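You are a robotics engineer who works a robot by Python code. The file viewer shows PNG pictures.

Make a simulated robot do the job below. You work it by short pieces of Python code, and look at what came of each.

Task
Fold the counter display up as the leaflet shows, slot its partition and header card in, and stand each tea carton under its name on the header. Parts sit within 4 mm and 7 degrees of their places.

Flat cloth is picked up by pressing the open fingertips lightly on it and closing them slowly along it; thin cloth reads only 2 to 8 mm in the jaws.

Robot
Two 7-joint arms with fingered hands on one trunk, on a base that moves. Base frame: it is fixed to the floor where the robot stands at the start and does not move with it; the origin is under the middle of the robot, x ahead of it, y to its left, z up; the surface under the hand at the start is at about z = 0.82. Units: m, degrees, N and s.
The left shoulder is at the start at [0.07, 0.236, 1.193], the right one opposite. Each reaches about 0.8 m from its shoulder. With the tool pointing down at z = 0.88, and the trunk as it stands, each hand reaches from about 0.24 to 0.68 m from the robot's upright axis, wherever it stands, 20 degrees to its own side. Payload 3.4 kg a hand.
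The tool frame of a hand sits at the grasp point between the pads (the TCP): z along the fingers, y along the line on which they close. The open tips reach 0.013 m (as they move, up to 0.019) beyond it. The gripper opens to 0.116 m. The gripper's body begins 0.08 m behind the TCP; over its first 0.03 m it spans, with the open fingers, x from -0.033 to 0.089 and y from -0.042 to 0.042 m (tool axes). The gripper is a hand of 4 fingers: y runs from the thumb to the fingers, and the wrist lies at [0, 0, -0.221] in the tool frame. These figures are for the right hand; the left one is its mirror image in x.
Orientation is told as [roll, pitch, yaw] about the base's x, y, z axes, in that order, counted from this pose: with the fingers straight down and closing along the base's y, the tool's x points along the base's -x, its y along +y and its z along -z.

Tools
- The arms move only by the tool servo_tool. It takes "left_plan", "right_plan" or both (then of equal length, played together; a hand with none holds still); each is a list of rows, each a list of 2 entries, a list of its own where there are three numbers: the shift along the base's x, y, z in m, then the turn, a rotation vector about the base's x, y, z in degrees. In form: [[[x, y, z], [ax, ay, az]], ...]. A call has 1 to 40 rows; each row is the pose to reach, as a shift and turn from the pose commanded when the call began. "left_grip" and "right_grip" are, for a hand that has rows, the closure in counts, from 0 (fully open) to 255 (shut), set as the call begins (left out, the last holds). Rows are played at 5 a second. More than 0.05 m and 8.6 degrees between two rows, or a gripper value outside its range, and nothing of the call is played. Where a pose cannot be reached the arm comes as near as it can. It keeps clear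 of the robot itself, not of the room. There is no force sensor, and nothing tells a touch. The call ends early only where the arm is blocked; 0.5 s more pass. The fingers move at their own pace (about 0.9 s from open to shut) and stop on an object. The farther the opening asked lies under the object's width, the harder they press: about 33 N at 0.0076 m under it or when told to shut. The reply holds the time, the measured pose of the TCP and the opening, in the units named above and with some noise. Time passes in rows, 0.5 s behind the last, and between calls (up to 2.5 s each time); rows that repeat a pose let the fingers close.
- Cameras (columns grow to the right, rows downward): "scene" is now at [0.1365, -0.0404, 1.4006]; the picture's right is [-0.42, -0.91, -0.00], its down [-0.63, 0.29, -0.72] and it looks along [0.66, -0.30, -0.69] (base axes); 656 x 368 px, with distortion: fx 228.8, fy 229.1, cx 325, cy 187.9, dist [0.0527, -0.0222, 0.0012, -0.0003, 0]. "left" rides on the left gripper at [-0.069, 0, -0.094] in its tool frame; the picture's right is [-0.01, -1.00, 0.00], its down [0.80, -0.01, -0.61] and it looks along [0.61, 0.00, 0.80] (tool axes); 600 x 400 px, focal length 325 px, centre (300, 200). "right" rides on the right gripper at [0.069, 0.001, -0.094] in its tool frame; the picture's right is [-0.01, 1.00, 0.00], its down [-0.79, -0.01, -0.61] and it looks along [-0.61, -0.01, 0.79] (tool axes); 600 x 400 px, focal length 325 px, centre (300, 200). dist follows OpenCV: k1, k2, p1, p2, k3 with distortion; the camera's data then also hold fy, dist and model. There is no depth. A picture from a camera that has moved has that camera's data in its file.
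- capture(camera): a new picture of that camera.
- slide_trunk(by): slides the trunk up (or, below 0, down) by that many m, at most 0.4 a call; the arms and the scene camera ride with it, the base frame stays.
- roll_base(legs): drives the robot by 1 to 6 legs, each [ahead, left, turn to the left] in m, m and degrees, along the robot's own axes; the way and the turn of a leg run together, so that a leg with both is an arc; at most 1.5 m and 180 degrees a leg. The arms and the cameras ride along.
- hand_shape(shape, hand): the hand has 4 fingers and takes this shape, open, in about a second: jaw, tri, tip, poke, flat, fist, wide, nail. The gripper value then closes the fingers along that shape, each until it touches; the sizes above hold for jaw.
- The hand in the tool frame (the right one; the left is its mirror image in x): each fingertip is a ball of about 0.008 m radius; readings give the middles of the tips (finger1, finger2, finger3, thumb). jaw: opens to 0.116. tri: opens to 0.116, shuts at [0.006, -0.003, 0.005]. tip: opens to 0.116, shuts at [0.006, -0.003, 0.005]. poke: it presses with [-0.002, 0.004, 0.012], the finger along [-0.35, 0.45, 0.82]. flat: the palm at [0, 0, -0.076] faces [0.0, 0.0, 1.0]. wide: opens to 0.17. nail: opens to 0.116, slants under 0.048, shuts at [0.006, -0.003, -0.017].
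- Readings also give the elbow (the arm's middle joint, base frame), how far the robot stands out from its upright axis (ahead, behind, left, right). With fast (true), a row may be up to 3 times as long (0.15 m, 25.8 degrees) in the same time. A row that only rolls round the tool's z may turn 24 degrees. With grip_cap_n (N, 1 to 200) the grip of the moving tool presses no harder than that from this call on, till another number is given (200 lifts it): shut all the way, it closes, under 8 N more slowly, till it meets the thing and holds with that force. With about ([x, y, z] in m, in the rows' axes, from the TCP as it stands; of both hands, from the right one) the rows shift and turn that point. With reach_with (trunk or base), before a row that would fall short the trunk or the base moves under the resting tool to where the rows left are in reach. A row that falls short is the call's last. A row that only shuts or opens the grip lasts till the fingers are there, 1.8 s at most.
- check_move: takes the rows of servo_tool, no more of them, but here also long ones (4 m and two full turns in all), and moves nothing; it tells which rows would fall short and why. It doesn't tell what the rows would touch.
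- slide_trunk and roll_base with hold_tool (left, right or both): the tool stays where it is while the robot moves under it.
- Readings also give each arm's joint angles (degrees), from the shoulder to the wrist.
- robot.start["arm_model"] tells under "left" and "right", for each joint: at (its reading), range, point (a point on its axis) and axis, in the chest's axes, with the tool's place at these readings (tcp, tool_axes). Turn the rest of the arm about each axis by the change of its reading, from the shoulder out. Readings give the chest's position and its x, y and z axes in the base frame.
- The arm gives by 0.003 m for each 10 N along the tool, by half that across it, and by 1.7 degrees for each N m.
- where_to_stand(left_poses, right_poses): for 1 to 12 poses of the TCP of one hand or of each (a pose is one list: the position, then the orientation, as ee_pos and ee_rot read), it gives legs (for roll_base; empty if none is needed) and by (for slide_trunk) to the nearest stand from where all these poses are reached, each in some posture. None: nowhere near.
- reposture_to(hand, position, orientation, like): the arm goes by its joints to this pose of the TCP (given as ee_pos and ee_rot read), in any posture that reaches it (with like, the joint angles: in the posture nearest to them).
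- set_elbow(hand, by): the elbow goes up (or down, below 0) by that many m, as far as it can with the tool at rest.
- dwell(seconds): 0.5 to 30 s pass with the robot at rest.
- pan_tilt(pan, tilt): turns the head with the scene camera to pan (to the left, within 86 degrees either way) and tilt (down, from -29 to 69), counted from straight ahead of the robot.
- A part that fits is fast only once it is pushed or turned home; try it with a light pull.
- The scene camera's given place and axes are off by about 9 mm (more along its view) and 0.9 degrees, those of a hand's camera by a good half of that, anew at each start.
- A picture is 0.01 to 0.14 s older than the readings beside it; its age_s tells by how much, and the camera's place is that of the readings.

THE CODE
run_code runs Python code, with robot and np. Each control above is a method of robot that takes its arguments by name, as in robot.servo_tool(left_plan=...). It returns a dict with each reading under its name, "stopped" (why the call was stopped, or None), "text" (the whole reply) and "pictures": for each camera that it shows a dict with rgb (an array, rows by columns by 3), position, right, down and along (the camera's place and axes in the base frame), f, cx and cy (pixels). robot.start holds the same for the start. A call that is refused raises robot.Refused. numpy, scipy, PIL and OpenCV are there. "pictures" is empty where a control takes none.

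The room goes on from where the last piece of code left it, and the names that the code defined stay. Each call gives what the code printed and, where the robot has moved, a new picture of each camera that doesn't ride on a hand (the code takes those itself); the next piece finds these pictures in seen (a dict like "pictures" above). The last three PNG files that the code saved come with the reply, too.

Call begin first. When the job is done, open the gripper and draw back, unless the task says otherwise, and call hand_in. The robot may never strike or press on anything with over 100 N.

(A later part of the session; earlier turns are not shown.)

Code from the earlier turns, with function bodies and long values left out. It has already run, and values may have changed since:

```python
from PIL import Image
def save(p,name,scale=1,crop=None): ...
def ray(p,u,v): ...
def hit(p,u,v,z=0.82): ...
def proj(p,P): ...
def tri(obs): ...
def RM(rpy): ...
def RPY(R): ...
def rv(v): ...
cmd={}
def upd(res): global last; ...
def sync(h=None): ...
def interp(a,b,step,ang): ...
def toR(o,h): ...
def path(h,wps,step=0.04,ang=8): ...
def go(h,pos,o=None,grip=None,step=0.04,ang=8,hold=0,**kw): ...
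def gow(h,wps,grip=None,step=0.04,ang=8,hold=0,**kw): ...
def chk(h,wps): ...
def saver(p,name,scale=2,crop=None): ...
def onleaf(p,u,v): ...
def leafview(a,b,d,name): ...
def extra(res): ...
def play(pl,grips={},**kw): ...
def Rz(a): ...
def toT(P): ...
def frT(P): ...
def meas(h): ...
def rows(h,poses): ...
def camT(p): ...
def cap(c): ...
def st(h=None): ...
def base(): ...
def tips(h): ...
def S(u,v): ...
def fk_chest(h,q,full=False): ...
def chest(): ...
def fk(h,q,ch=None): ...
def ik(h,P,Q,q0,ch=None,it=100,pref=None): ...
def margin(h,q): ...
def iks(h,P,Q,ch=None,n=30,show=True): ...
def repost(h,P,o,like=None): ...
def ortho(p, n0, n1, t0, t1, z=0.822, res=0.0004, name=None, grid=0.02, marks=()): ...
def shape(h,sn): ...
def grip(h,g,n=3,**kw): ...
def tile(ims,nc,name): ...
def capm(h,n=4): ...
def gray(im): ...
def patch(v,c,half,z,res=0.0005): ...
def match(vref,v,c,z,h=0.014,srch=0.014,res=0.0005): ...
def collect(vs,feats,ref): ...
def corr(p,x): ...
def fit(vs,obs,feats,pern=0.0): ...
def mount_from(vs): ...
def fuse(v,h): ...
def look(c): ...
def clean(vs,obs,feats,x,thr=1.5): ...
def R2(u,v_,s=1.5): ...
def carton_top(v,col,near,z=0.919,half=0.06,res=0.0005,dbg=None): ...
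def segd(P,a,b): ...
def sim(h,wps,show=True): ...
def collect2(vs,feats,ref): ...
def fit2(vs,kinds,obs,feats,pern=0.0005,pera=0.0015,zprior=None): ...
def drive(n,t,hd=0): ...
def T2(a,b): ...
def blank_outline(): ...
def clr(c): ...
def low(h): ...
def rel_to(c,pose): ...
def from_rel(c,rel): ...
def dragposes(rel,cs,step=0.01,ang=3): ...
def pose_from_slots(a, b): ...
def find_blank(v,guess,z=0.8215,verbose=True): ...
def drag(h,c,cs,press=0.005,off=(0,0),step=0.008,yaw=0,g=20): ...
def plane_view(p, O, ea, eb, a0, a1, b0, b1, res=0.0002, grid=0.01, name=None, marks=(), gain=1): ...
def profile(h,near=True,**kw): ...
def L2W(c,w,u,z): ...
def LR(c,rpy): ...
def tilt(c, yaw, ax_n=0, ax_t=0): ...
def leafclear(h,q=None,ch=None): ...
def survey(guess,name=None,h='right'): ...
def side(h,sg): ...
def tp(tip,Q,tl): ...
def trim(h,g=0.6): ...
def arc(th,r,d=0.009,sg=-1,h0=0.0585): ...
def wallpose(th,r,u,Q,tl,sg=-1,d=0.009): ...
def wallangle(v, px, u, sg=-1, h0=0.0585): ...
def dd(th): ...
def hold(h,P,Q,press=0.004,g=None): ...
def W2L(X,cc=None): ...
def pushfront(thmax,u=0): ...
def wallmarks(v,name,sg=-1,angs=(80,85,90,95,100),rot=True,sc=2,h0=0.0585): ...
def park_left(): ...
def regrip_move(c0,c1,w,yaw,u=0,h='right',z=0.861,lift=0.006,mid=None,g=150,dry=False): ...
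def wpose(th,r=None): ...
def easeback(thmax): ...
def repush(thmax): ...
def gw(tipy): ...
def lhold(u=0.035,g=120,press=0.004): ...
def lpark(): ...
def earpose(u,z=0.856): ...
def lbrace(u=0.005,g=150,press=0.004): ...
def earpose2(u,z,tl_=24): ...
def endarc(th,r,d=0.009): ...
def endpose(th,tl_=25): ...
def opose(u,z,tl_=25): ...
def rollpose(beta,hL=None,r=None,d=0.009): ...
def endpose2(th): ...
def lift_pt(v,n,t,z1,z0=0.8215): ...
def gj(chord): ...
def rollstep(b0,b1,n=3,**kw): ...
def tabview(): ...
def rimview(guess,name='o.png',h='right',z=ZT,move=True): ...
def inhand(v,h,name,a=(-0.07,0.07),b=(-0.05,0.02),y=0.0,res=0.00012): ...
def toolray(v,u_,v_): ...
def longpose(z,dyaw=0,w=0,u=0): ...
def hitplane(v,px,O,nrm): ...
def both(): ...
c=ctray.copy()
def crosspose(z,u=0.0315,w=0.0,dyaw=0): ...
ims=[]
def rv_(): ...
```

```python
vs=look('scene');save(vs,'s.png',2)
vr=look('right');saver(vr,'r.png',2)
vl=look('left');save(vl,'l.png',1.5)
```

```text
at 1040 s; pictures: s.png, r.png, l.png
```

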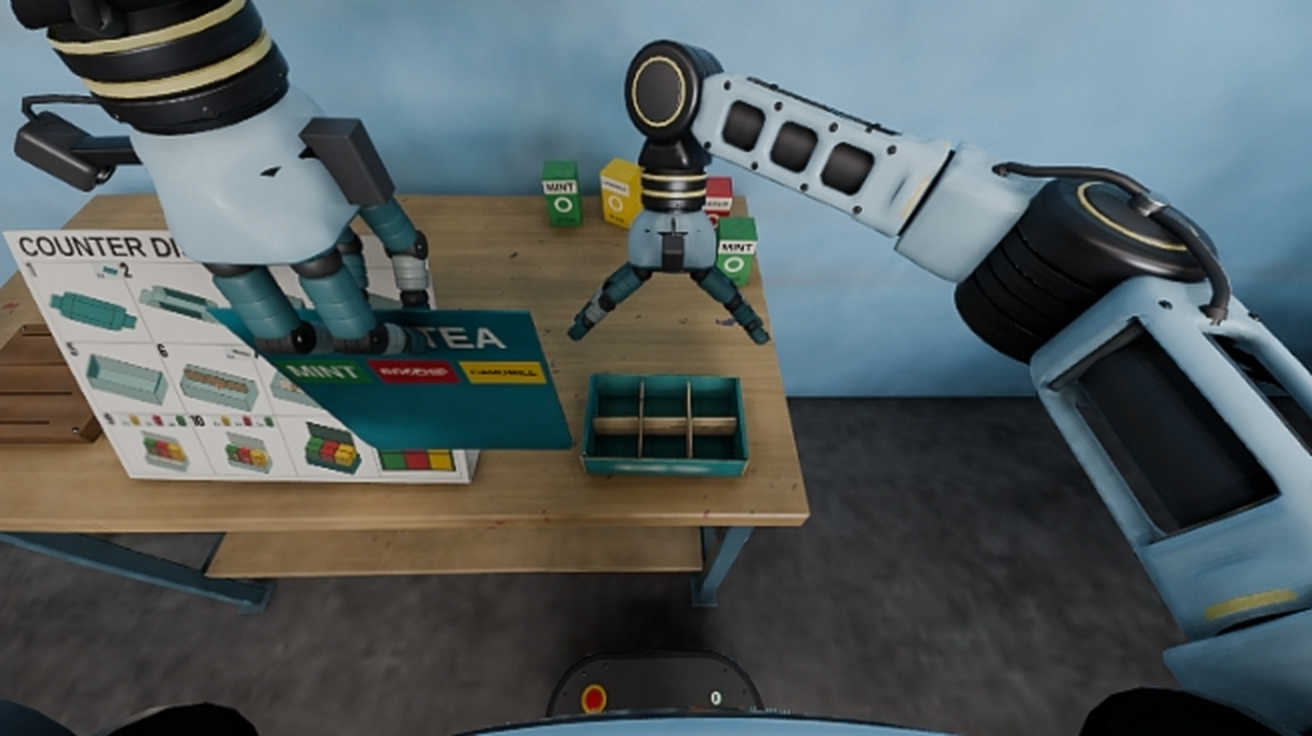

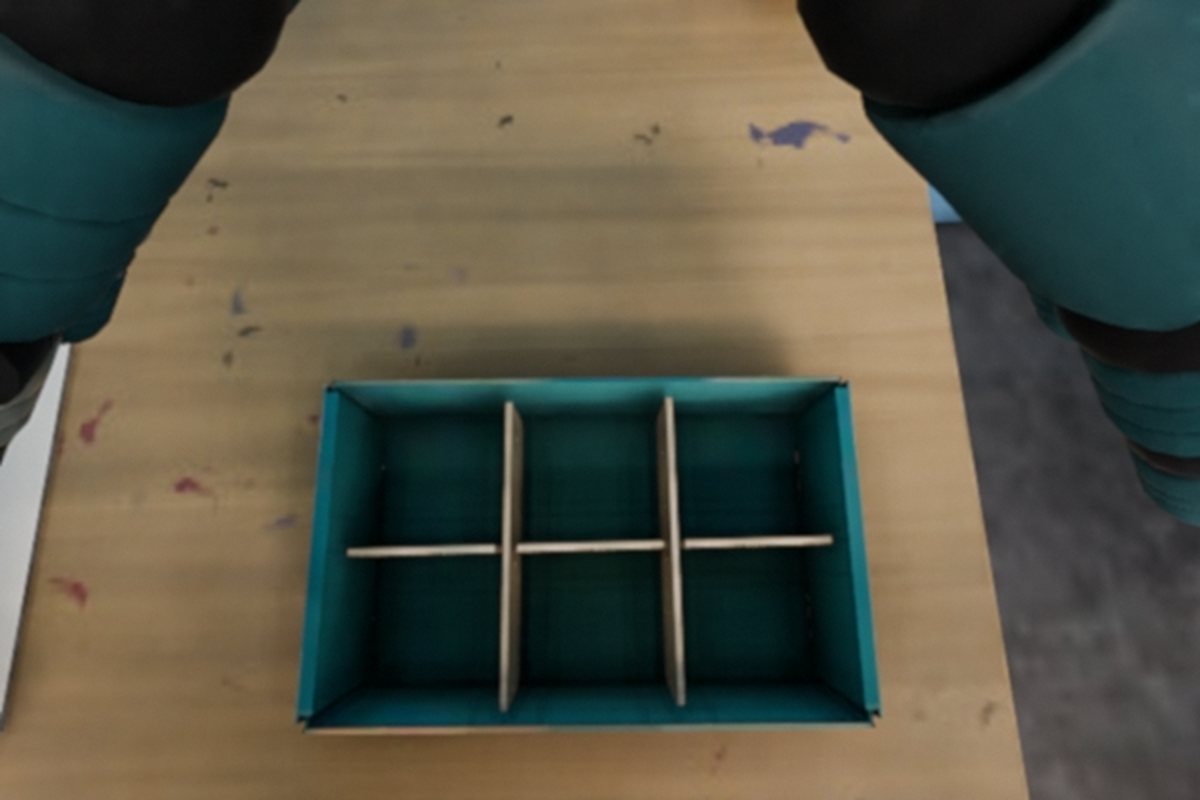

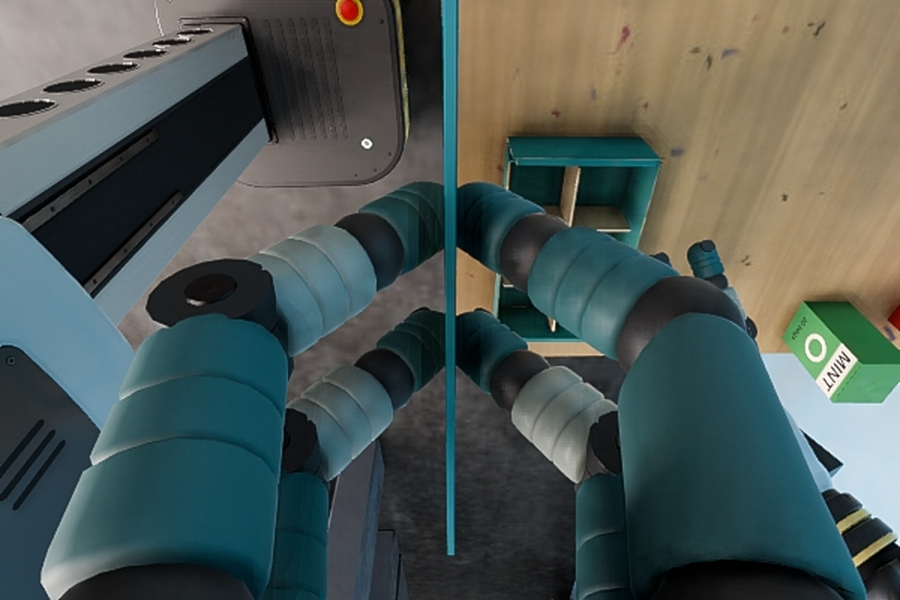

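```python
v0=vr
shape('right','jaw')
go('right',[0.40,-0.64,1.0],[0,0,30],grip=0)
sync('left')
Pa=L2W(c,0.059,0.001,1.10)
sim('left',[([0.40,-0.42,1.16],[0,0,88]),(Pa,[0,0,88]),(L2W(c,0.059,0.001,0.99),[0,0,88])])
chk('left',[([0.40,-0.42,1.16],[0,0,88]),(Pa,[0,0,88]),(L2W(c,0.059,0.001,0.99),[0,0,88])])
st()
```

```text
ok True margin 13 {'fore': 0.145, 'upper': 0.17, 'hand': 0.191, 'cam': 0.146, 'fing': 0.125} q [ 104.    9. -103.   78.  -74.   82.   65.]
every row is in reach
left fingertips at the last pose, as now bent (base frame): [[0.377, -0.609, 0.986], [0.366, -0.645, 0.986], [0.376, -0.649, 0.986], [0.388, -0.614, 0.986]]
left [ 0.3827 -0.2999  1.1616] [ 0.1  0.2 88.2] w 0.0 err [0. 0. 0.] J [124.8, 55.2, -86.3, 123.8, -54.6, 104.4, 72.1] elb [ 0.277 -0.029  1.292] t 1043.2
right [ 0.3997 -0.6383  1.0016] [ 0.2  0.1 29.8] w 0.1161 err [-0.3  1.7  1.6] J [90.4, 58.0, -82.7, 134.3, 95.5, -95.2, -43.4] elb [ 0.299 -0.928  1.193] t 1043.2
at 1043 s; pictures: scene
```

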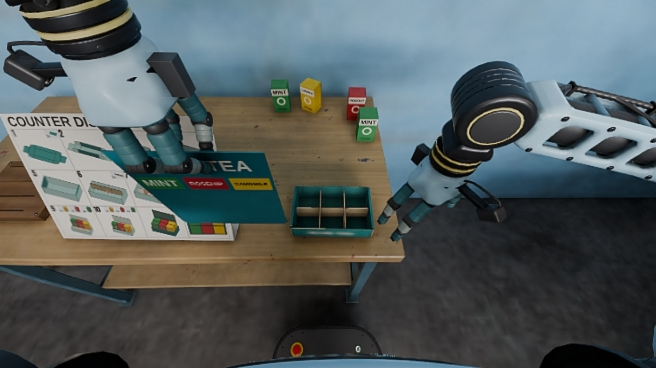

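```python
gow('left',[([0.40,-0.44,1.16],[0,0,88]),(L2W(c,0.059,0.001,1.09),[0,0,88])],step=0.025,hold=2)
st()
vr=look('right');saver(vr,'r.png',2)
vl=look('left');save(vl,'l.png',2)
```

```text
left [ 0.5442 -0.4907  1.0921] [-0.1 -0.1 88. ] w 0.0 err [-0.  -2.7  2.1] J [112.0, 8.0, -96.6, 73.5, -68.3, 93.0, 62.9] elb [ 0.39  -0.23   1.287] t 1046.7
right [ 0.3992 -0.6405  1.0005] [ 0.3 -0.1 29.8] w 0.1161 err [-0.8 -0.5  0.5] J [90.5, 58.1, -82.5, 134.4, 95.7, -95.2, -43.2] elb [ 0.296 -0.928  1.192] t 1046.7
at 1047 s; pictures: scene, r.png, l.png
```

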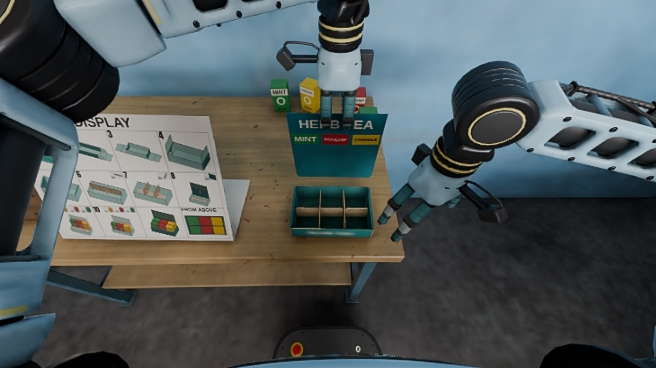

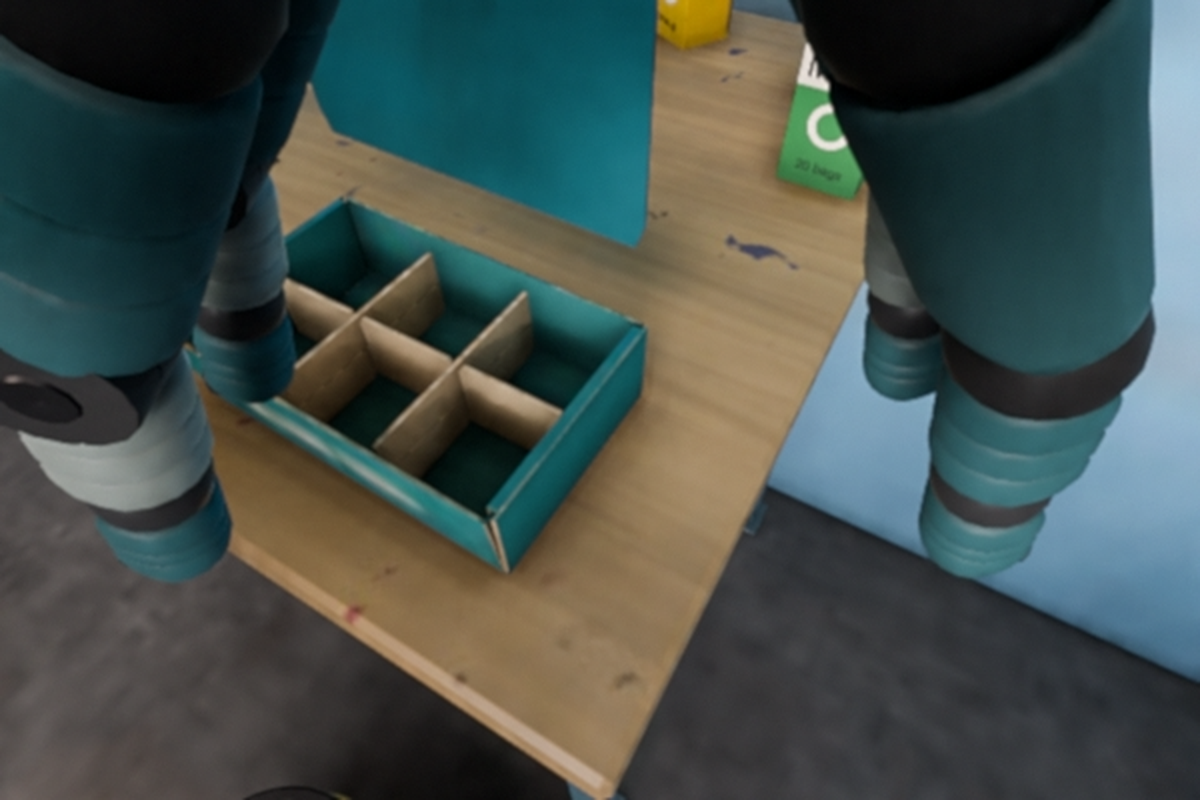

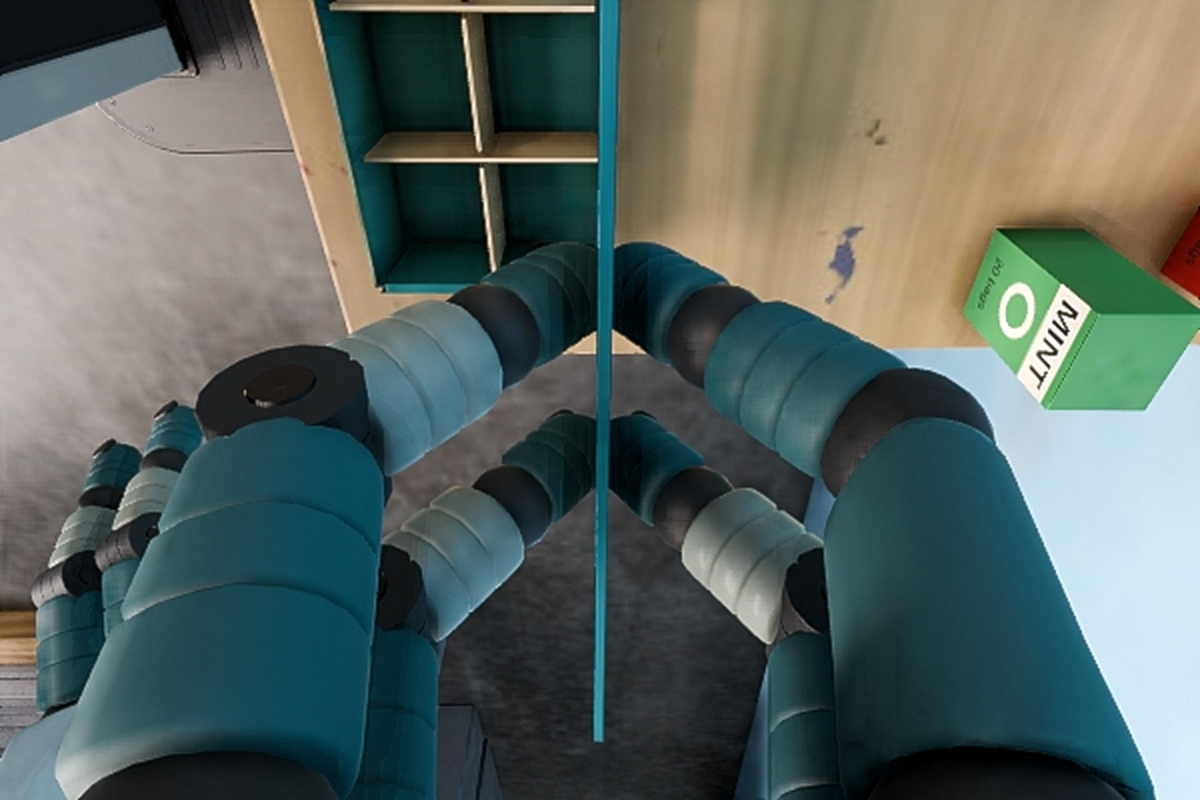

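```python
vA=vr
ok=sim('right',[([0.44,-0.70,0.99],[0,0,60]),([0.535,-0.70,0.96],[0,0,88])])
if ok[0]:
    gow('right',[([0.44,-0.70,0.99],[0,0,60]),([0.535,-0.70,0.96],[0,0,88])],hold=2)
vB=look('right');saver(vB,'r.png',2);st()
Rc=Rz(c[2])
plane_view(vA,L2W(c,0.059,0,0),-Rc[:,1],[0,0,1],-0.12,0.12,0.83,0.98,res=0.0002,name='o.png')
```

```text
ok True margin 11 {'fore': 0.408, 'upper': 0.576, 'hand': 0.38, 'cam': 0.471, 'fing': 0.346} q [  86.   54.  -86.  104.   88.  -91. -128.]
left [ 0.5443 -0.4906  1.0922] [-0.1 -0.1 88. ] w 0.0 err [ 0.1 -2.5  2.2] J [112.4, 8.0, -97.0, 73.6, -67.9, 92.8, 62.9] elb [ 0.384 -0.229  1.288] t 1049.8
right [ 0.536  -0.7006  0.9583] [ 0.  -0.4 87.8] w 0.1161 err [ 1.  -0.6 -1.7] J [86.0, 53.7, -85.8, 103.8, 88.0, -91.2, -128.1] elb [ 0.313 -0.912  1.177] t 1049.8
at 1050 s; pictures: scene, r.png, o.png
```

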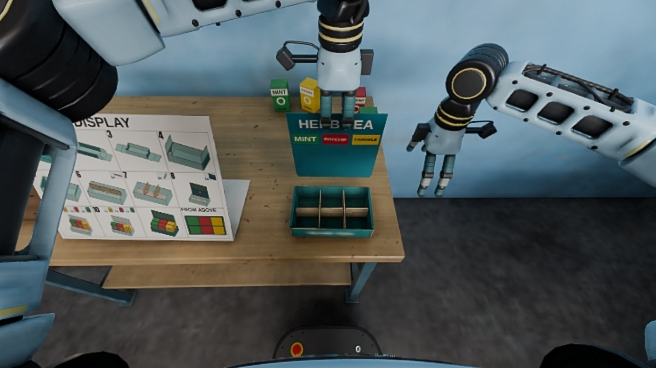

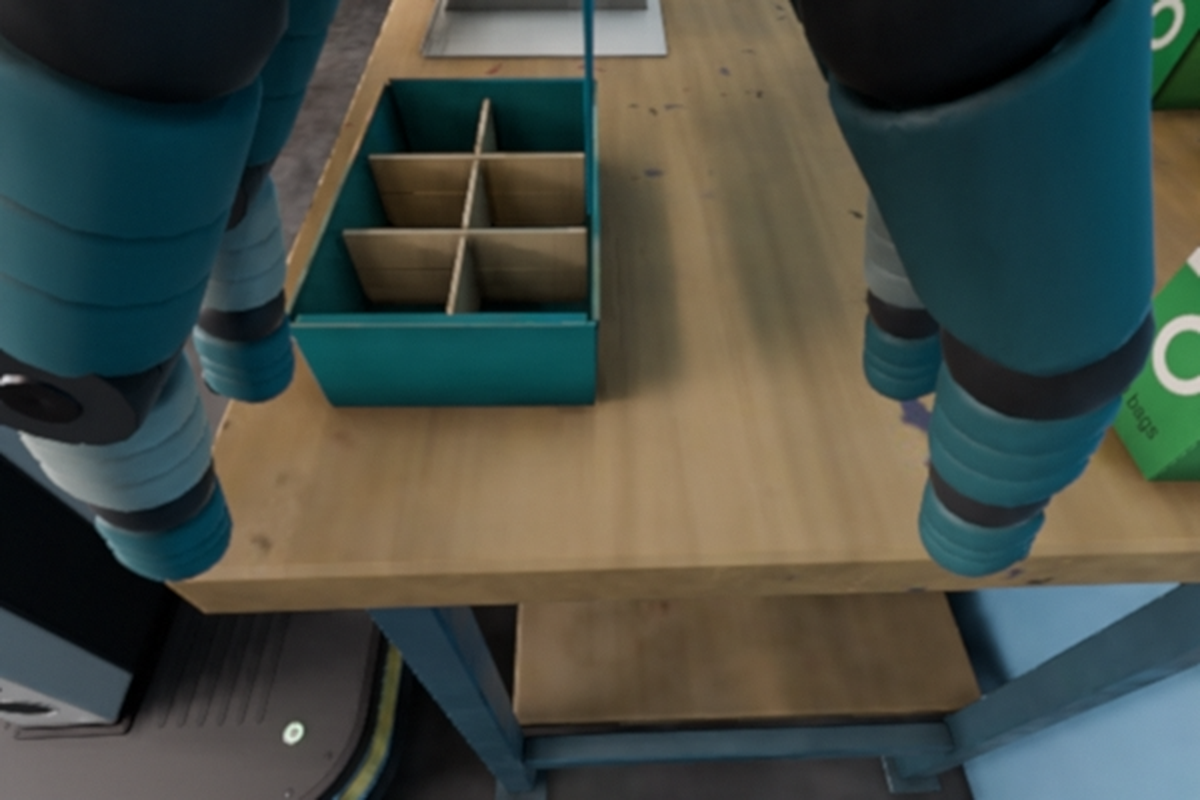

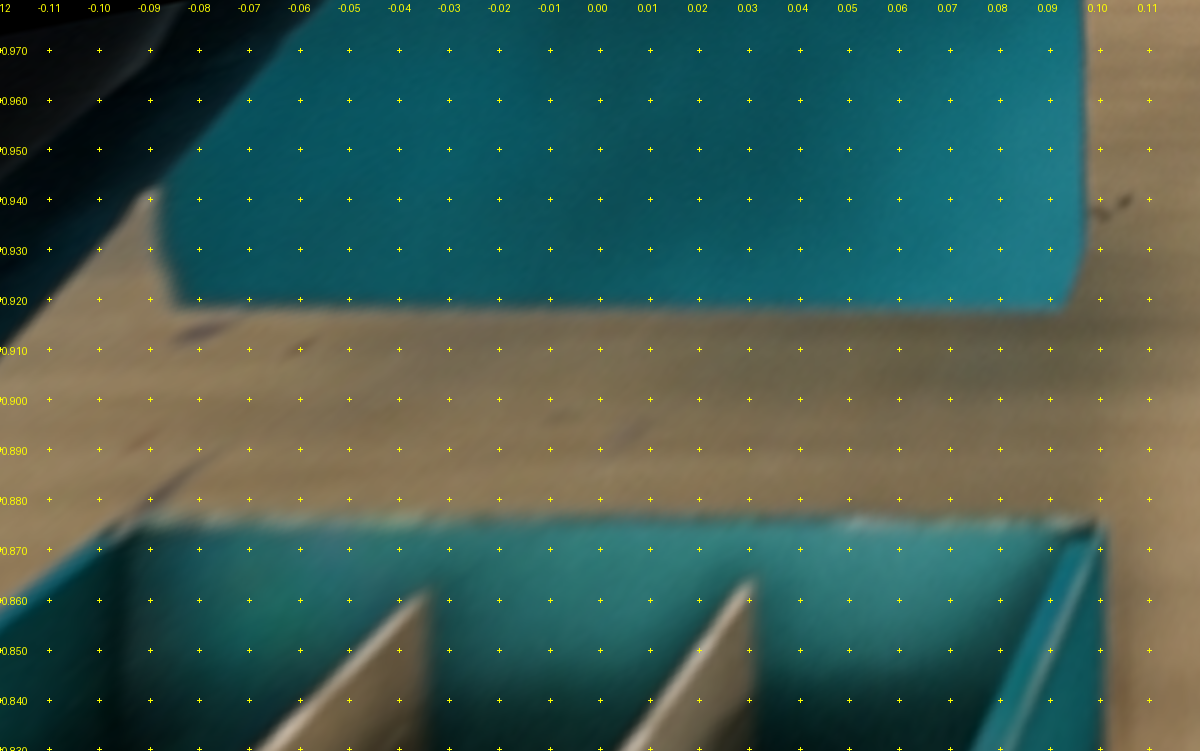

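```python
saver(vB,'r.png',8,crop=(260,220,360,400))
print(W2L(vB['position']))
for u in (0.09,0.03,-0.03,-0.09):
    for z in (0.918,0.871,0.865):
        print(u,z,[np.round((np.array([360,400])-proj(vB,L2W(c,w,u,z))[0])*8).tolist() for w in (0.056,0.059,0.062)])
```

```text
[ 0.0627 -0.2802  1.0528]
0.09 0.918 [[407.0, -8.0], [430.0, -8.0], [453.0, -8.0]]
0.09 0.871 [[414.0, 355.0], [435.0, 355.0], [456.0, 355.0]]
0.09 0.865 [[415.0, 396.0], [436.0, 396.0], [457.0, 396.0]]
0.03 0.918 [[402.0, 203.0], [428.0, 203.0], [454.0, 202.0]]
0.03 0.871 [[411.0, 583.0], [434.0, 583.0], [458.0, 583.0]]
0.03 0.865 [[412.0, 626.0], [435.0, 625.0], [458.0, 625.0]]
-0.03 0.918 [[395.0, 474.0], [425.0, 473.0], [455.0, 473.0]]
-0.03 0.871 [[407.0, 868.0], [433.0, 868.0], [459.0, 867.0]]
-0.03 0.865 [[408.0, 911.0], [434.0, 911.0], [459.0, 911.0]]
-0.09 0.918 [[387.0, 835.0], [422.0, 835.0], [457.0, 834.0]]
-0.09 0.871 [[401.0, 1234.0], [431.0, 1234.0], [461.0, 1234.0]]
-0.09 0.865 [[403.0, 1277.0], [432.0, 1277.0], [461.0, 1277.0]]
at 1050 s; pictures: r.png
```

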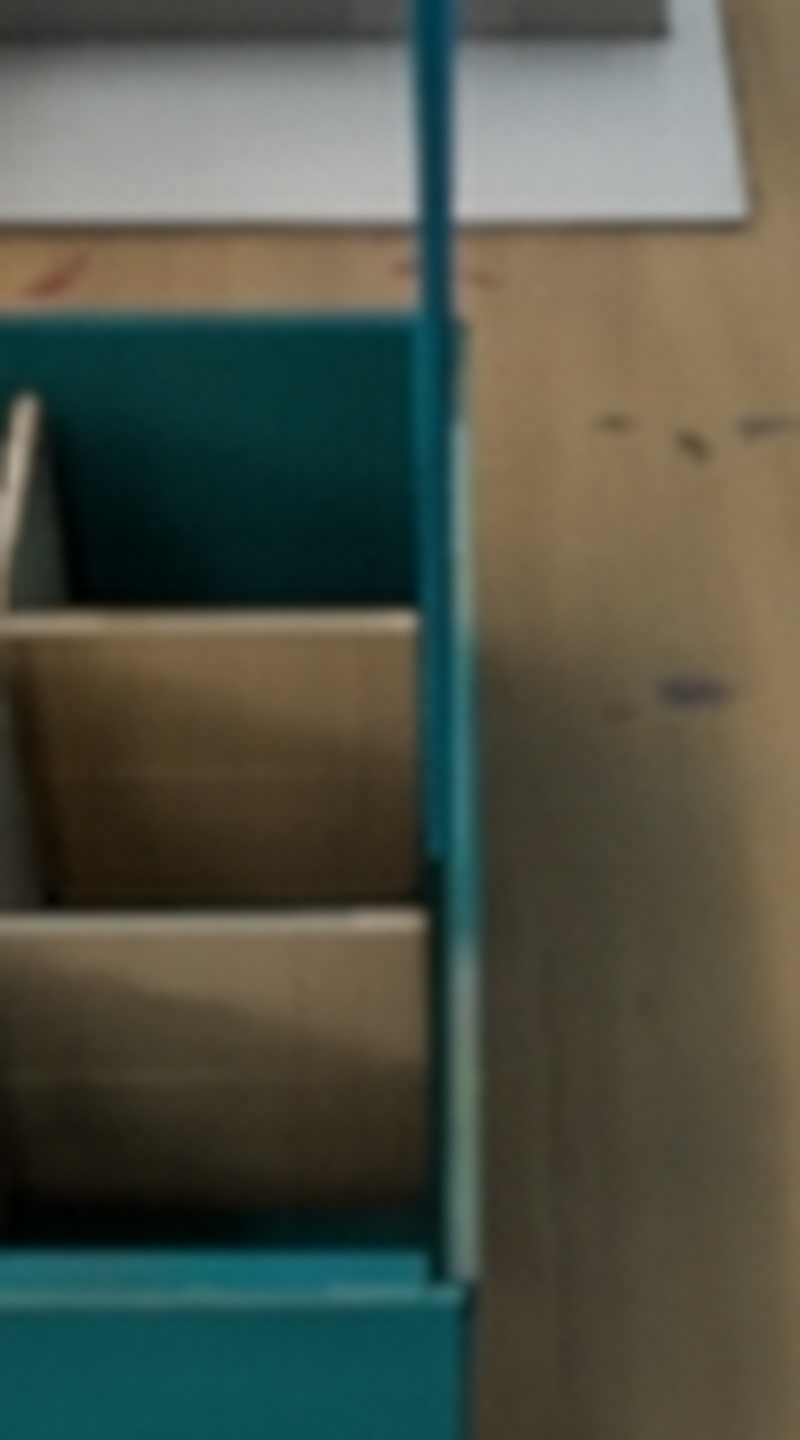

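```python
go('right',L2W(c,0.0585,-0.16,0.935),[0,0,88],hold=1)
p,Q=cmd['left']
go('left',p+Rc@np.array([-0.002,0.004,-0.036]),step=0.015,hold=2)
st()
vB=look('right');saver(vB,'r.png',5,crop=(220,130,400,400))
print(W2L(vB['position']))
```

```text
left [ 0.5417 -0.4869  1.0542] [-0.1 -0.1 88. ] w 0.0 err [-0.6 -2.9  0.2] J [109.5, 9.8, -99.0, 77.9, -70.3, 88.8, 64.5] elb [ 0.389 -0.218  1.275] t 1052.0
right [ 0.5355 -0.6485  0.9352] [ 0.2 -0.2 87.8] w 0.1161 err [-2.4  0.5  0.2] J [83.3, 45.5, -86.9, 101.9, 85.2, -89.2, -121.6] elb [ 0.344 -0.886  1.164] t 1052.0
[ 0.0606 -0.2279  1.029 ]
at 1052 s; pictures: scene, r.png
```

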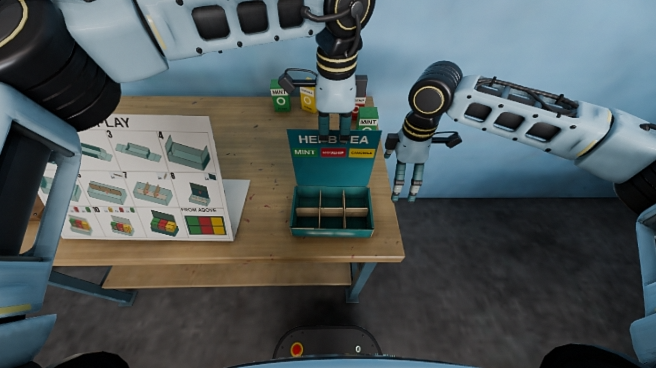

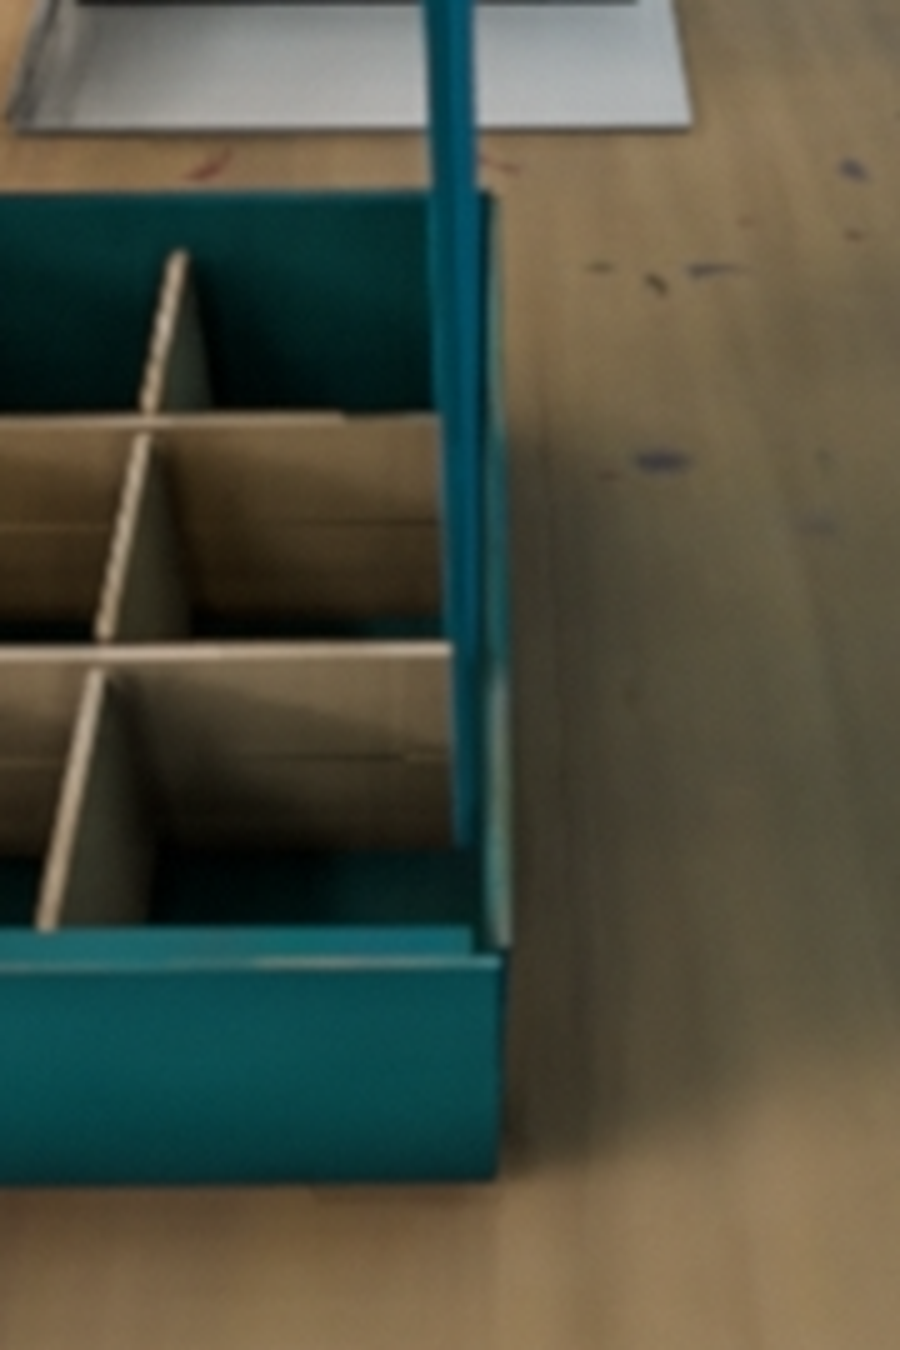

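```python
def hv():
    vB=look('right');saver(vB,'r.png',4,crop=(220,130,400,400))
    vs=look('scene');save(vs,'s.png',9,crop=(280,150,390,245))
    st(); return vB,vs
def lmove(dw=0,du=0,dz=0,step=0.004,hold=1,dR=None):
    p,Q=cmd['left']; go('left',p+Rc@np.array([dw,du,dz]),Q if dR is None else dR@Q,step=step,hold=hold)
lmove(dz=-0.005)
vB,vs=hv()
```

```text
left [ 0.5414 -0.4867  1.0494] [-0.1 -0.1 88. ] w 0.0 err [-0.9 -2.7  0.4] J [109.0, 9.9, -99.4, 78.2, -70.6, 88.2, 64.6] elb [ 0.392 -0.218  1.274] t 1052.8
right [ 0.5355 -0.6484  0.9352] [ 0.2 -0.2 87.8] w 0.1161 err [-2.5  0.6  0.2] J [83.3, 45.5, -86.9, 101.9, 85.2, -89.2, -121.6] elb [ 0.344 -0.886  1.164] t 1052.8
at 1053 s; pictures: scene, r.png, s.png
```

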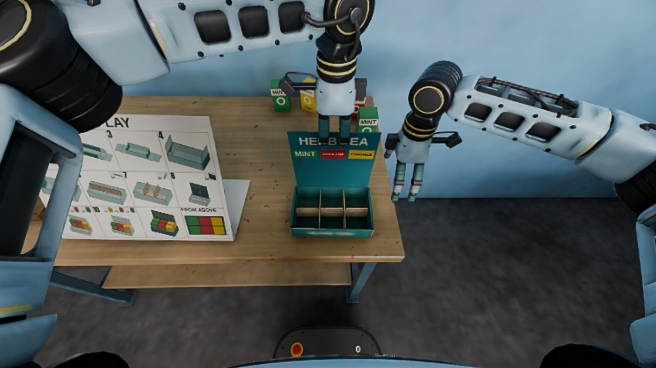

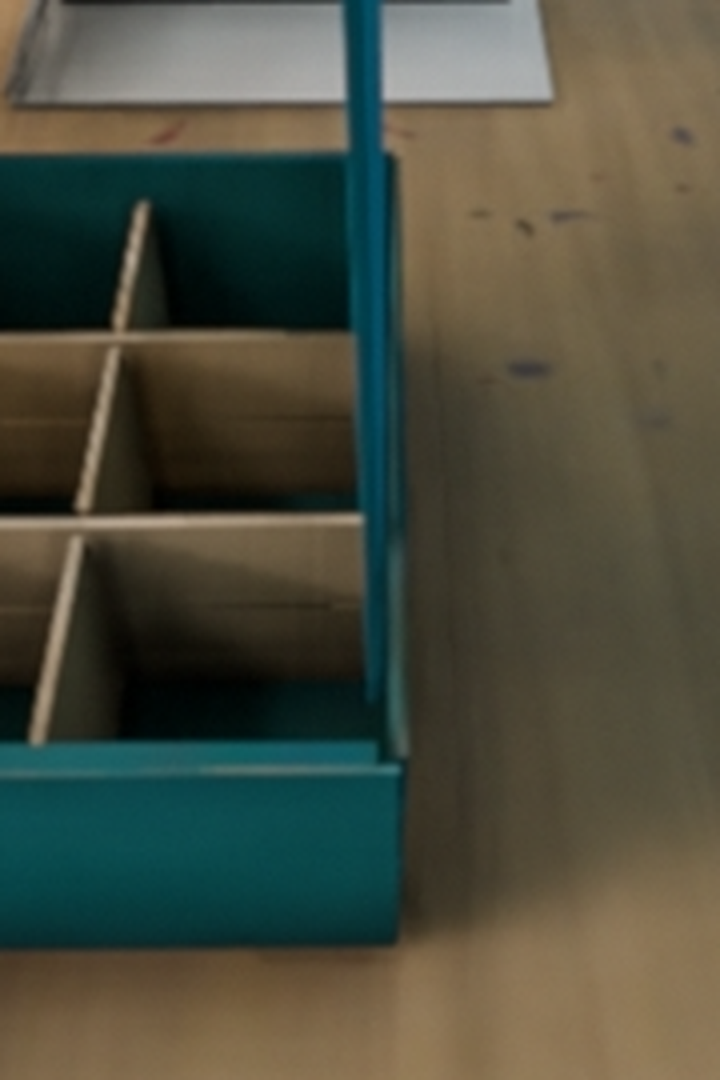

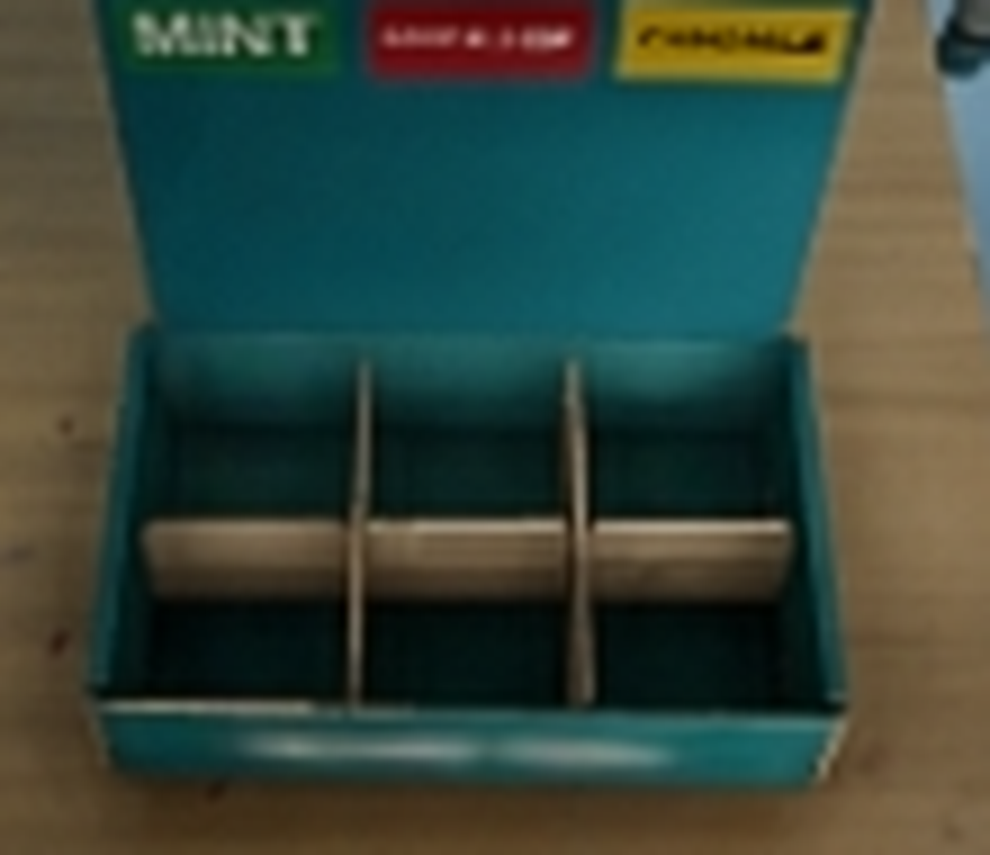

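```python
lmove(dz=-0.006)
lmove(dw=0.002)
vB,vs=hv()
```

```text
left [ 0.5434 -0.4886  1.0428] [-0.1 -0.1 88. ] w 0.0 err [-1.  -4.5 -0.2] J [108.4, 9.6, -99.7, 77.9, -71.1, 87.6, 64.5] elb [ 0.394 -0.222  1.269] t 1054.5
right [ 0.5355 -0.6485  0.9352] [ 0.2 -0.2 87.8] w 0.1161 err [-2.4  0.5  0.2] J [83.3, 45.5, -86.9, 101.9, 85.2, -89.2, -121.6] elb [ 0.344 -0.886  1.164] t 1054.5
at 1055 s; pictures: scene, r.png, s.png
```

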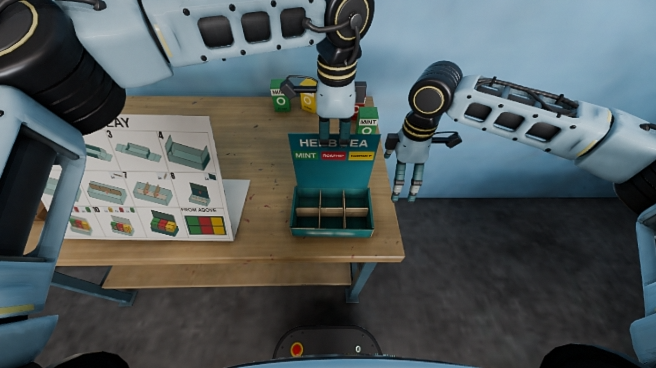

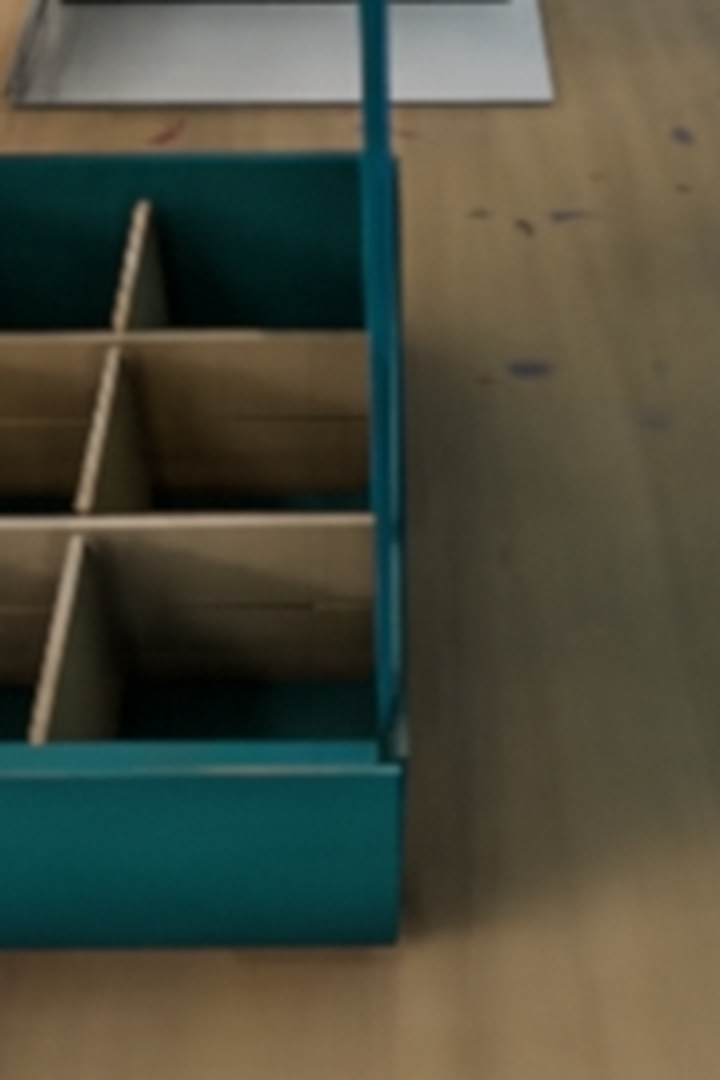

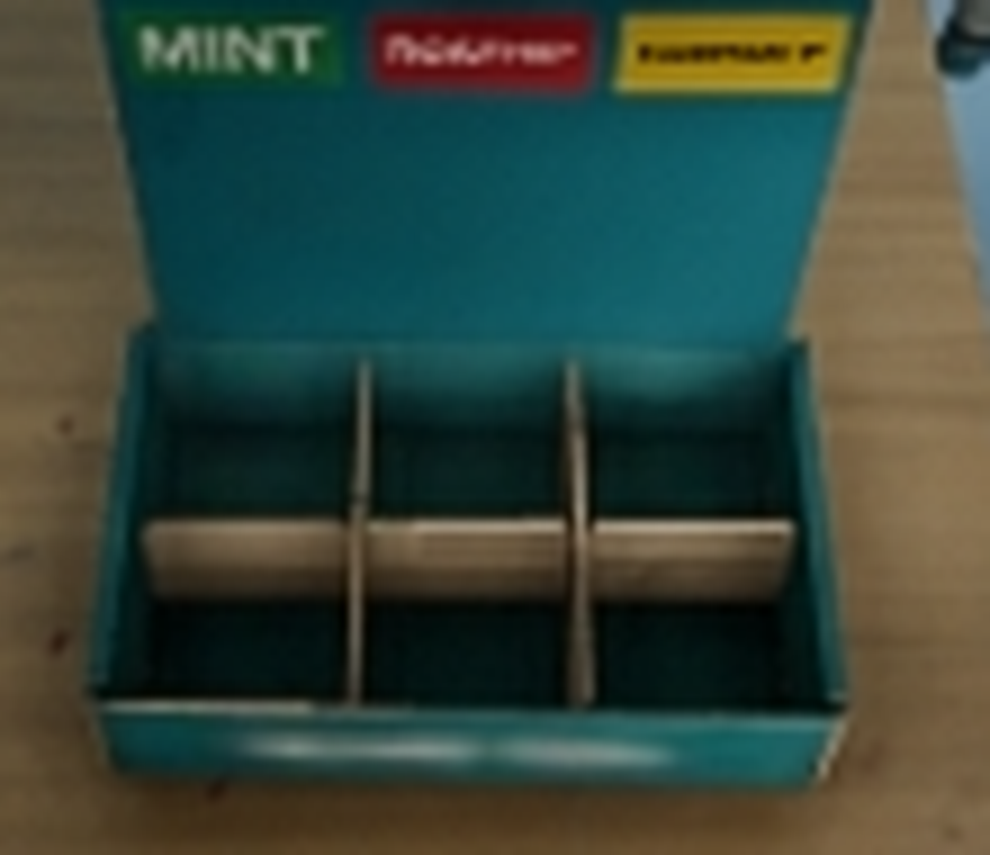

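```python
lmove(dw=0.001,du=0.001)
for k in range(3):
    lmove(dz=-0.0025); print(np.round((meas('left')[0]-cmd['left'][0])*1000,1))
vB,vs=hv()
```

```text
[-0.1 -3.3 -0.6]
[-2.1 -2.4  0.1]
[-1.2 -3.3  0.4]
left [ 0.5442 -0.4864  1.0359] [ 0.  -0.1 88. ] w 0.0 err [-1.2 -3.3  0.4] J [107.7, 9.8, -100.2, 78.0, -71.6, 87.0, 64.3] elb [ 0.396 -0.218  1.266] t 1057.3
right [ 0.5355 -0.6485  0.9352] [ 0.2 -0.2 87.8] w 0.1161 err [-2.4  0.5  0.2] J [83.3, 45.5, -86.9, 101.9, 85.2, -89.2, -121.6] elb [ 0.344 -0.886  1.164] t 1057.3
at 1057 s; pictures: scene, r.png, s.png
```

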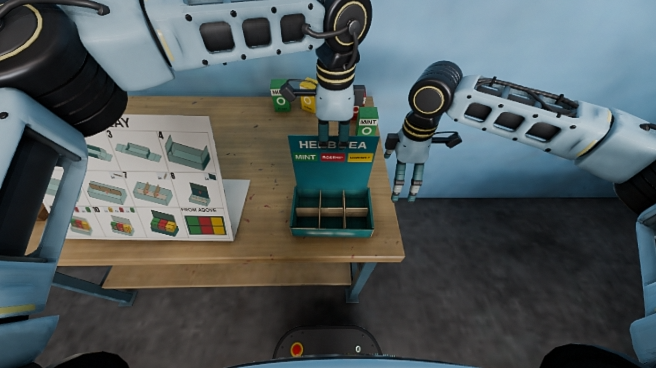

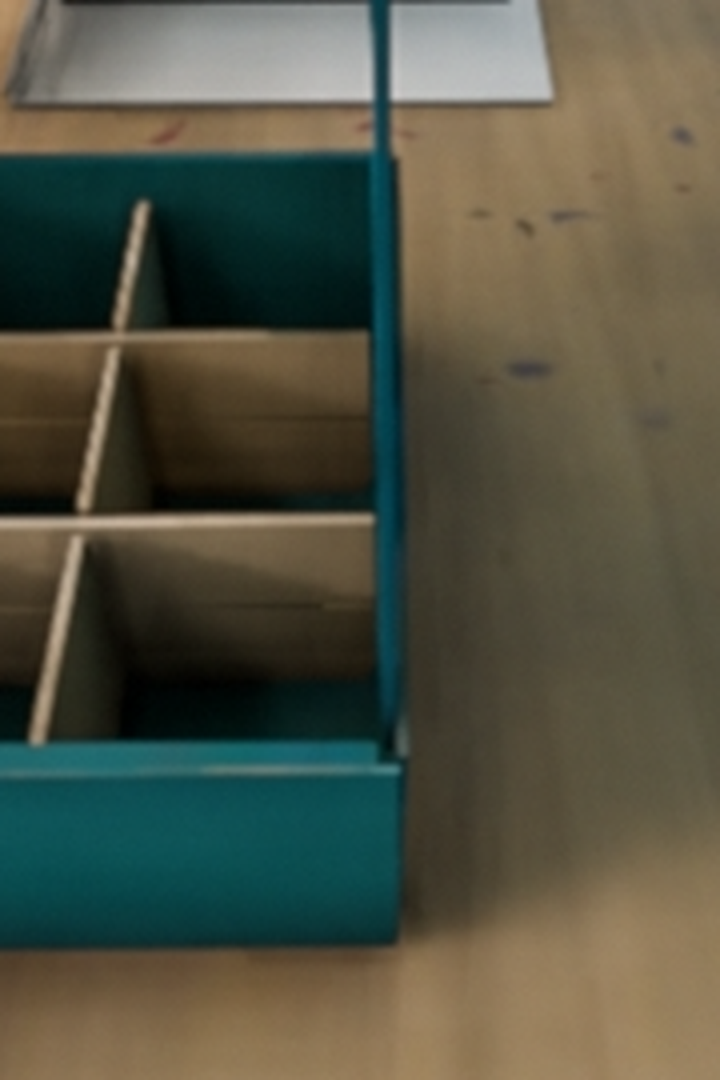

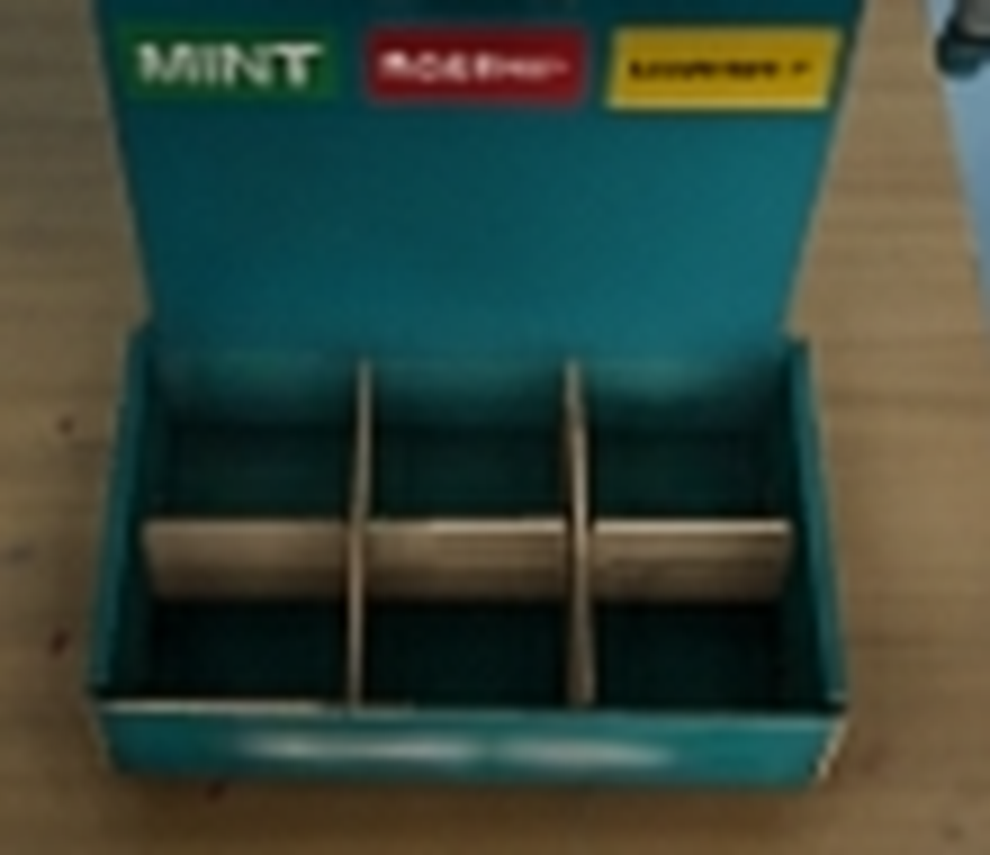

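```python
for k in range(5):
    lmove(dz=-0.004,dw=-0.0002); e=(meas('left')[0]-cmd['left'][0])*1000; print(np.round(e,1),np.round(meas('left')[0][2],4))
    if e[2]>2.5: break
vB,vs=hv()
vl=look('left');save(vl,'l.png',1.5)
```

```text
[ 0.8 -2.8  1.5] 1.033
[-0.2 -2.9 -0.2] 1.0273
[-1.2 -2.   0.5] 1.024
[-0.2 -3.1  1.9] 1.0214
[ 0.6 -1.9  0.2] 1.0157
left [ 0.545  -0.4849  1.0157] [ 0.  -0.1 88. ] w 0.0 err [ 0.6 -1.9  0.2] J [106.0, 10.1, -101.4, 79.2, -73.0, 84.9, 64.9] elb [ 0.396 -0.218  1.256] t 1061.1
right [ 0.5355 -0.6485  0.9352] [ 0.2 -0.2 87.8] w 0.1161 err [-2.4  0.5  0.2] J [83.3, 45.5, -86.9, 101.9, 85.2, -89.2, -121.6] elb [ 0.344 -0.886  1.164] t 1061.1
at 1061 s; pictures: scene, r.png, s.png, l.png
```

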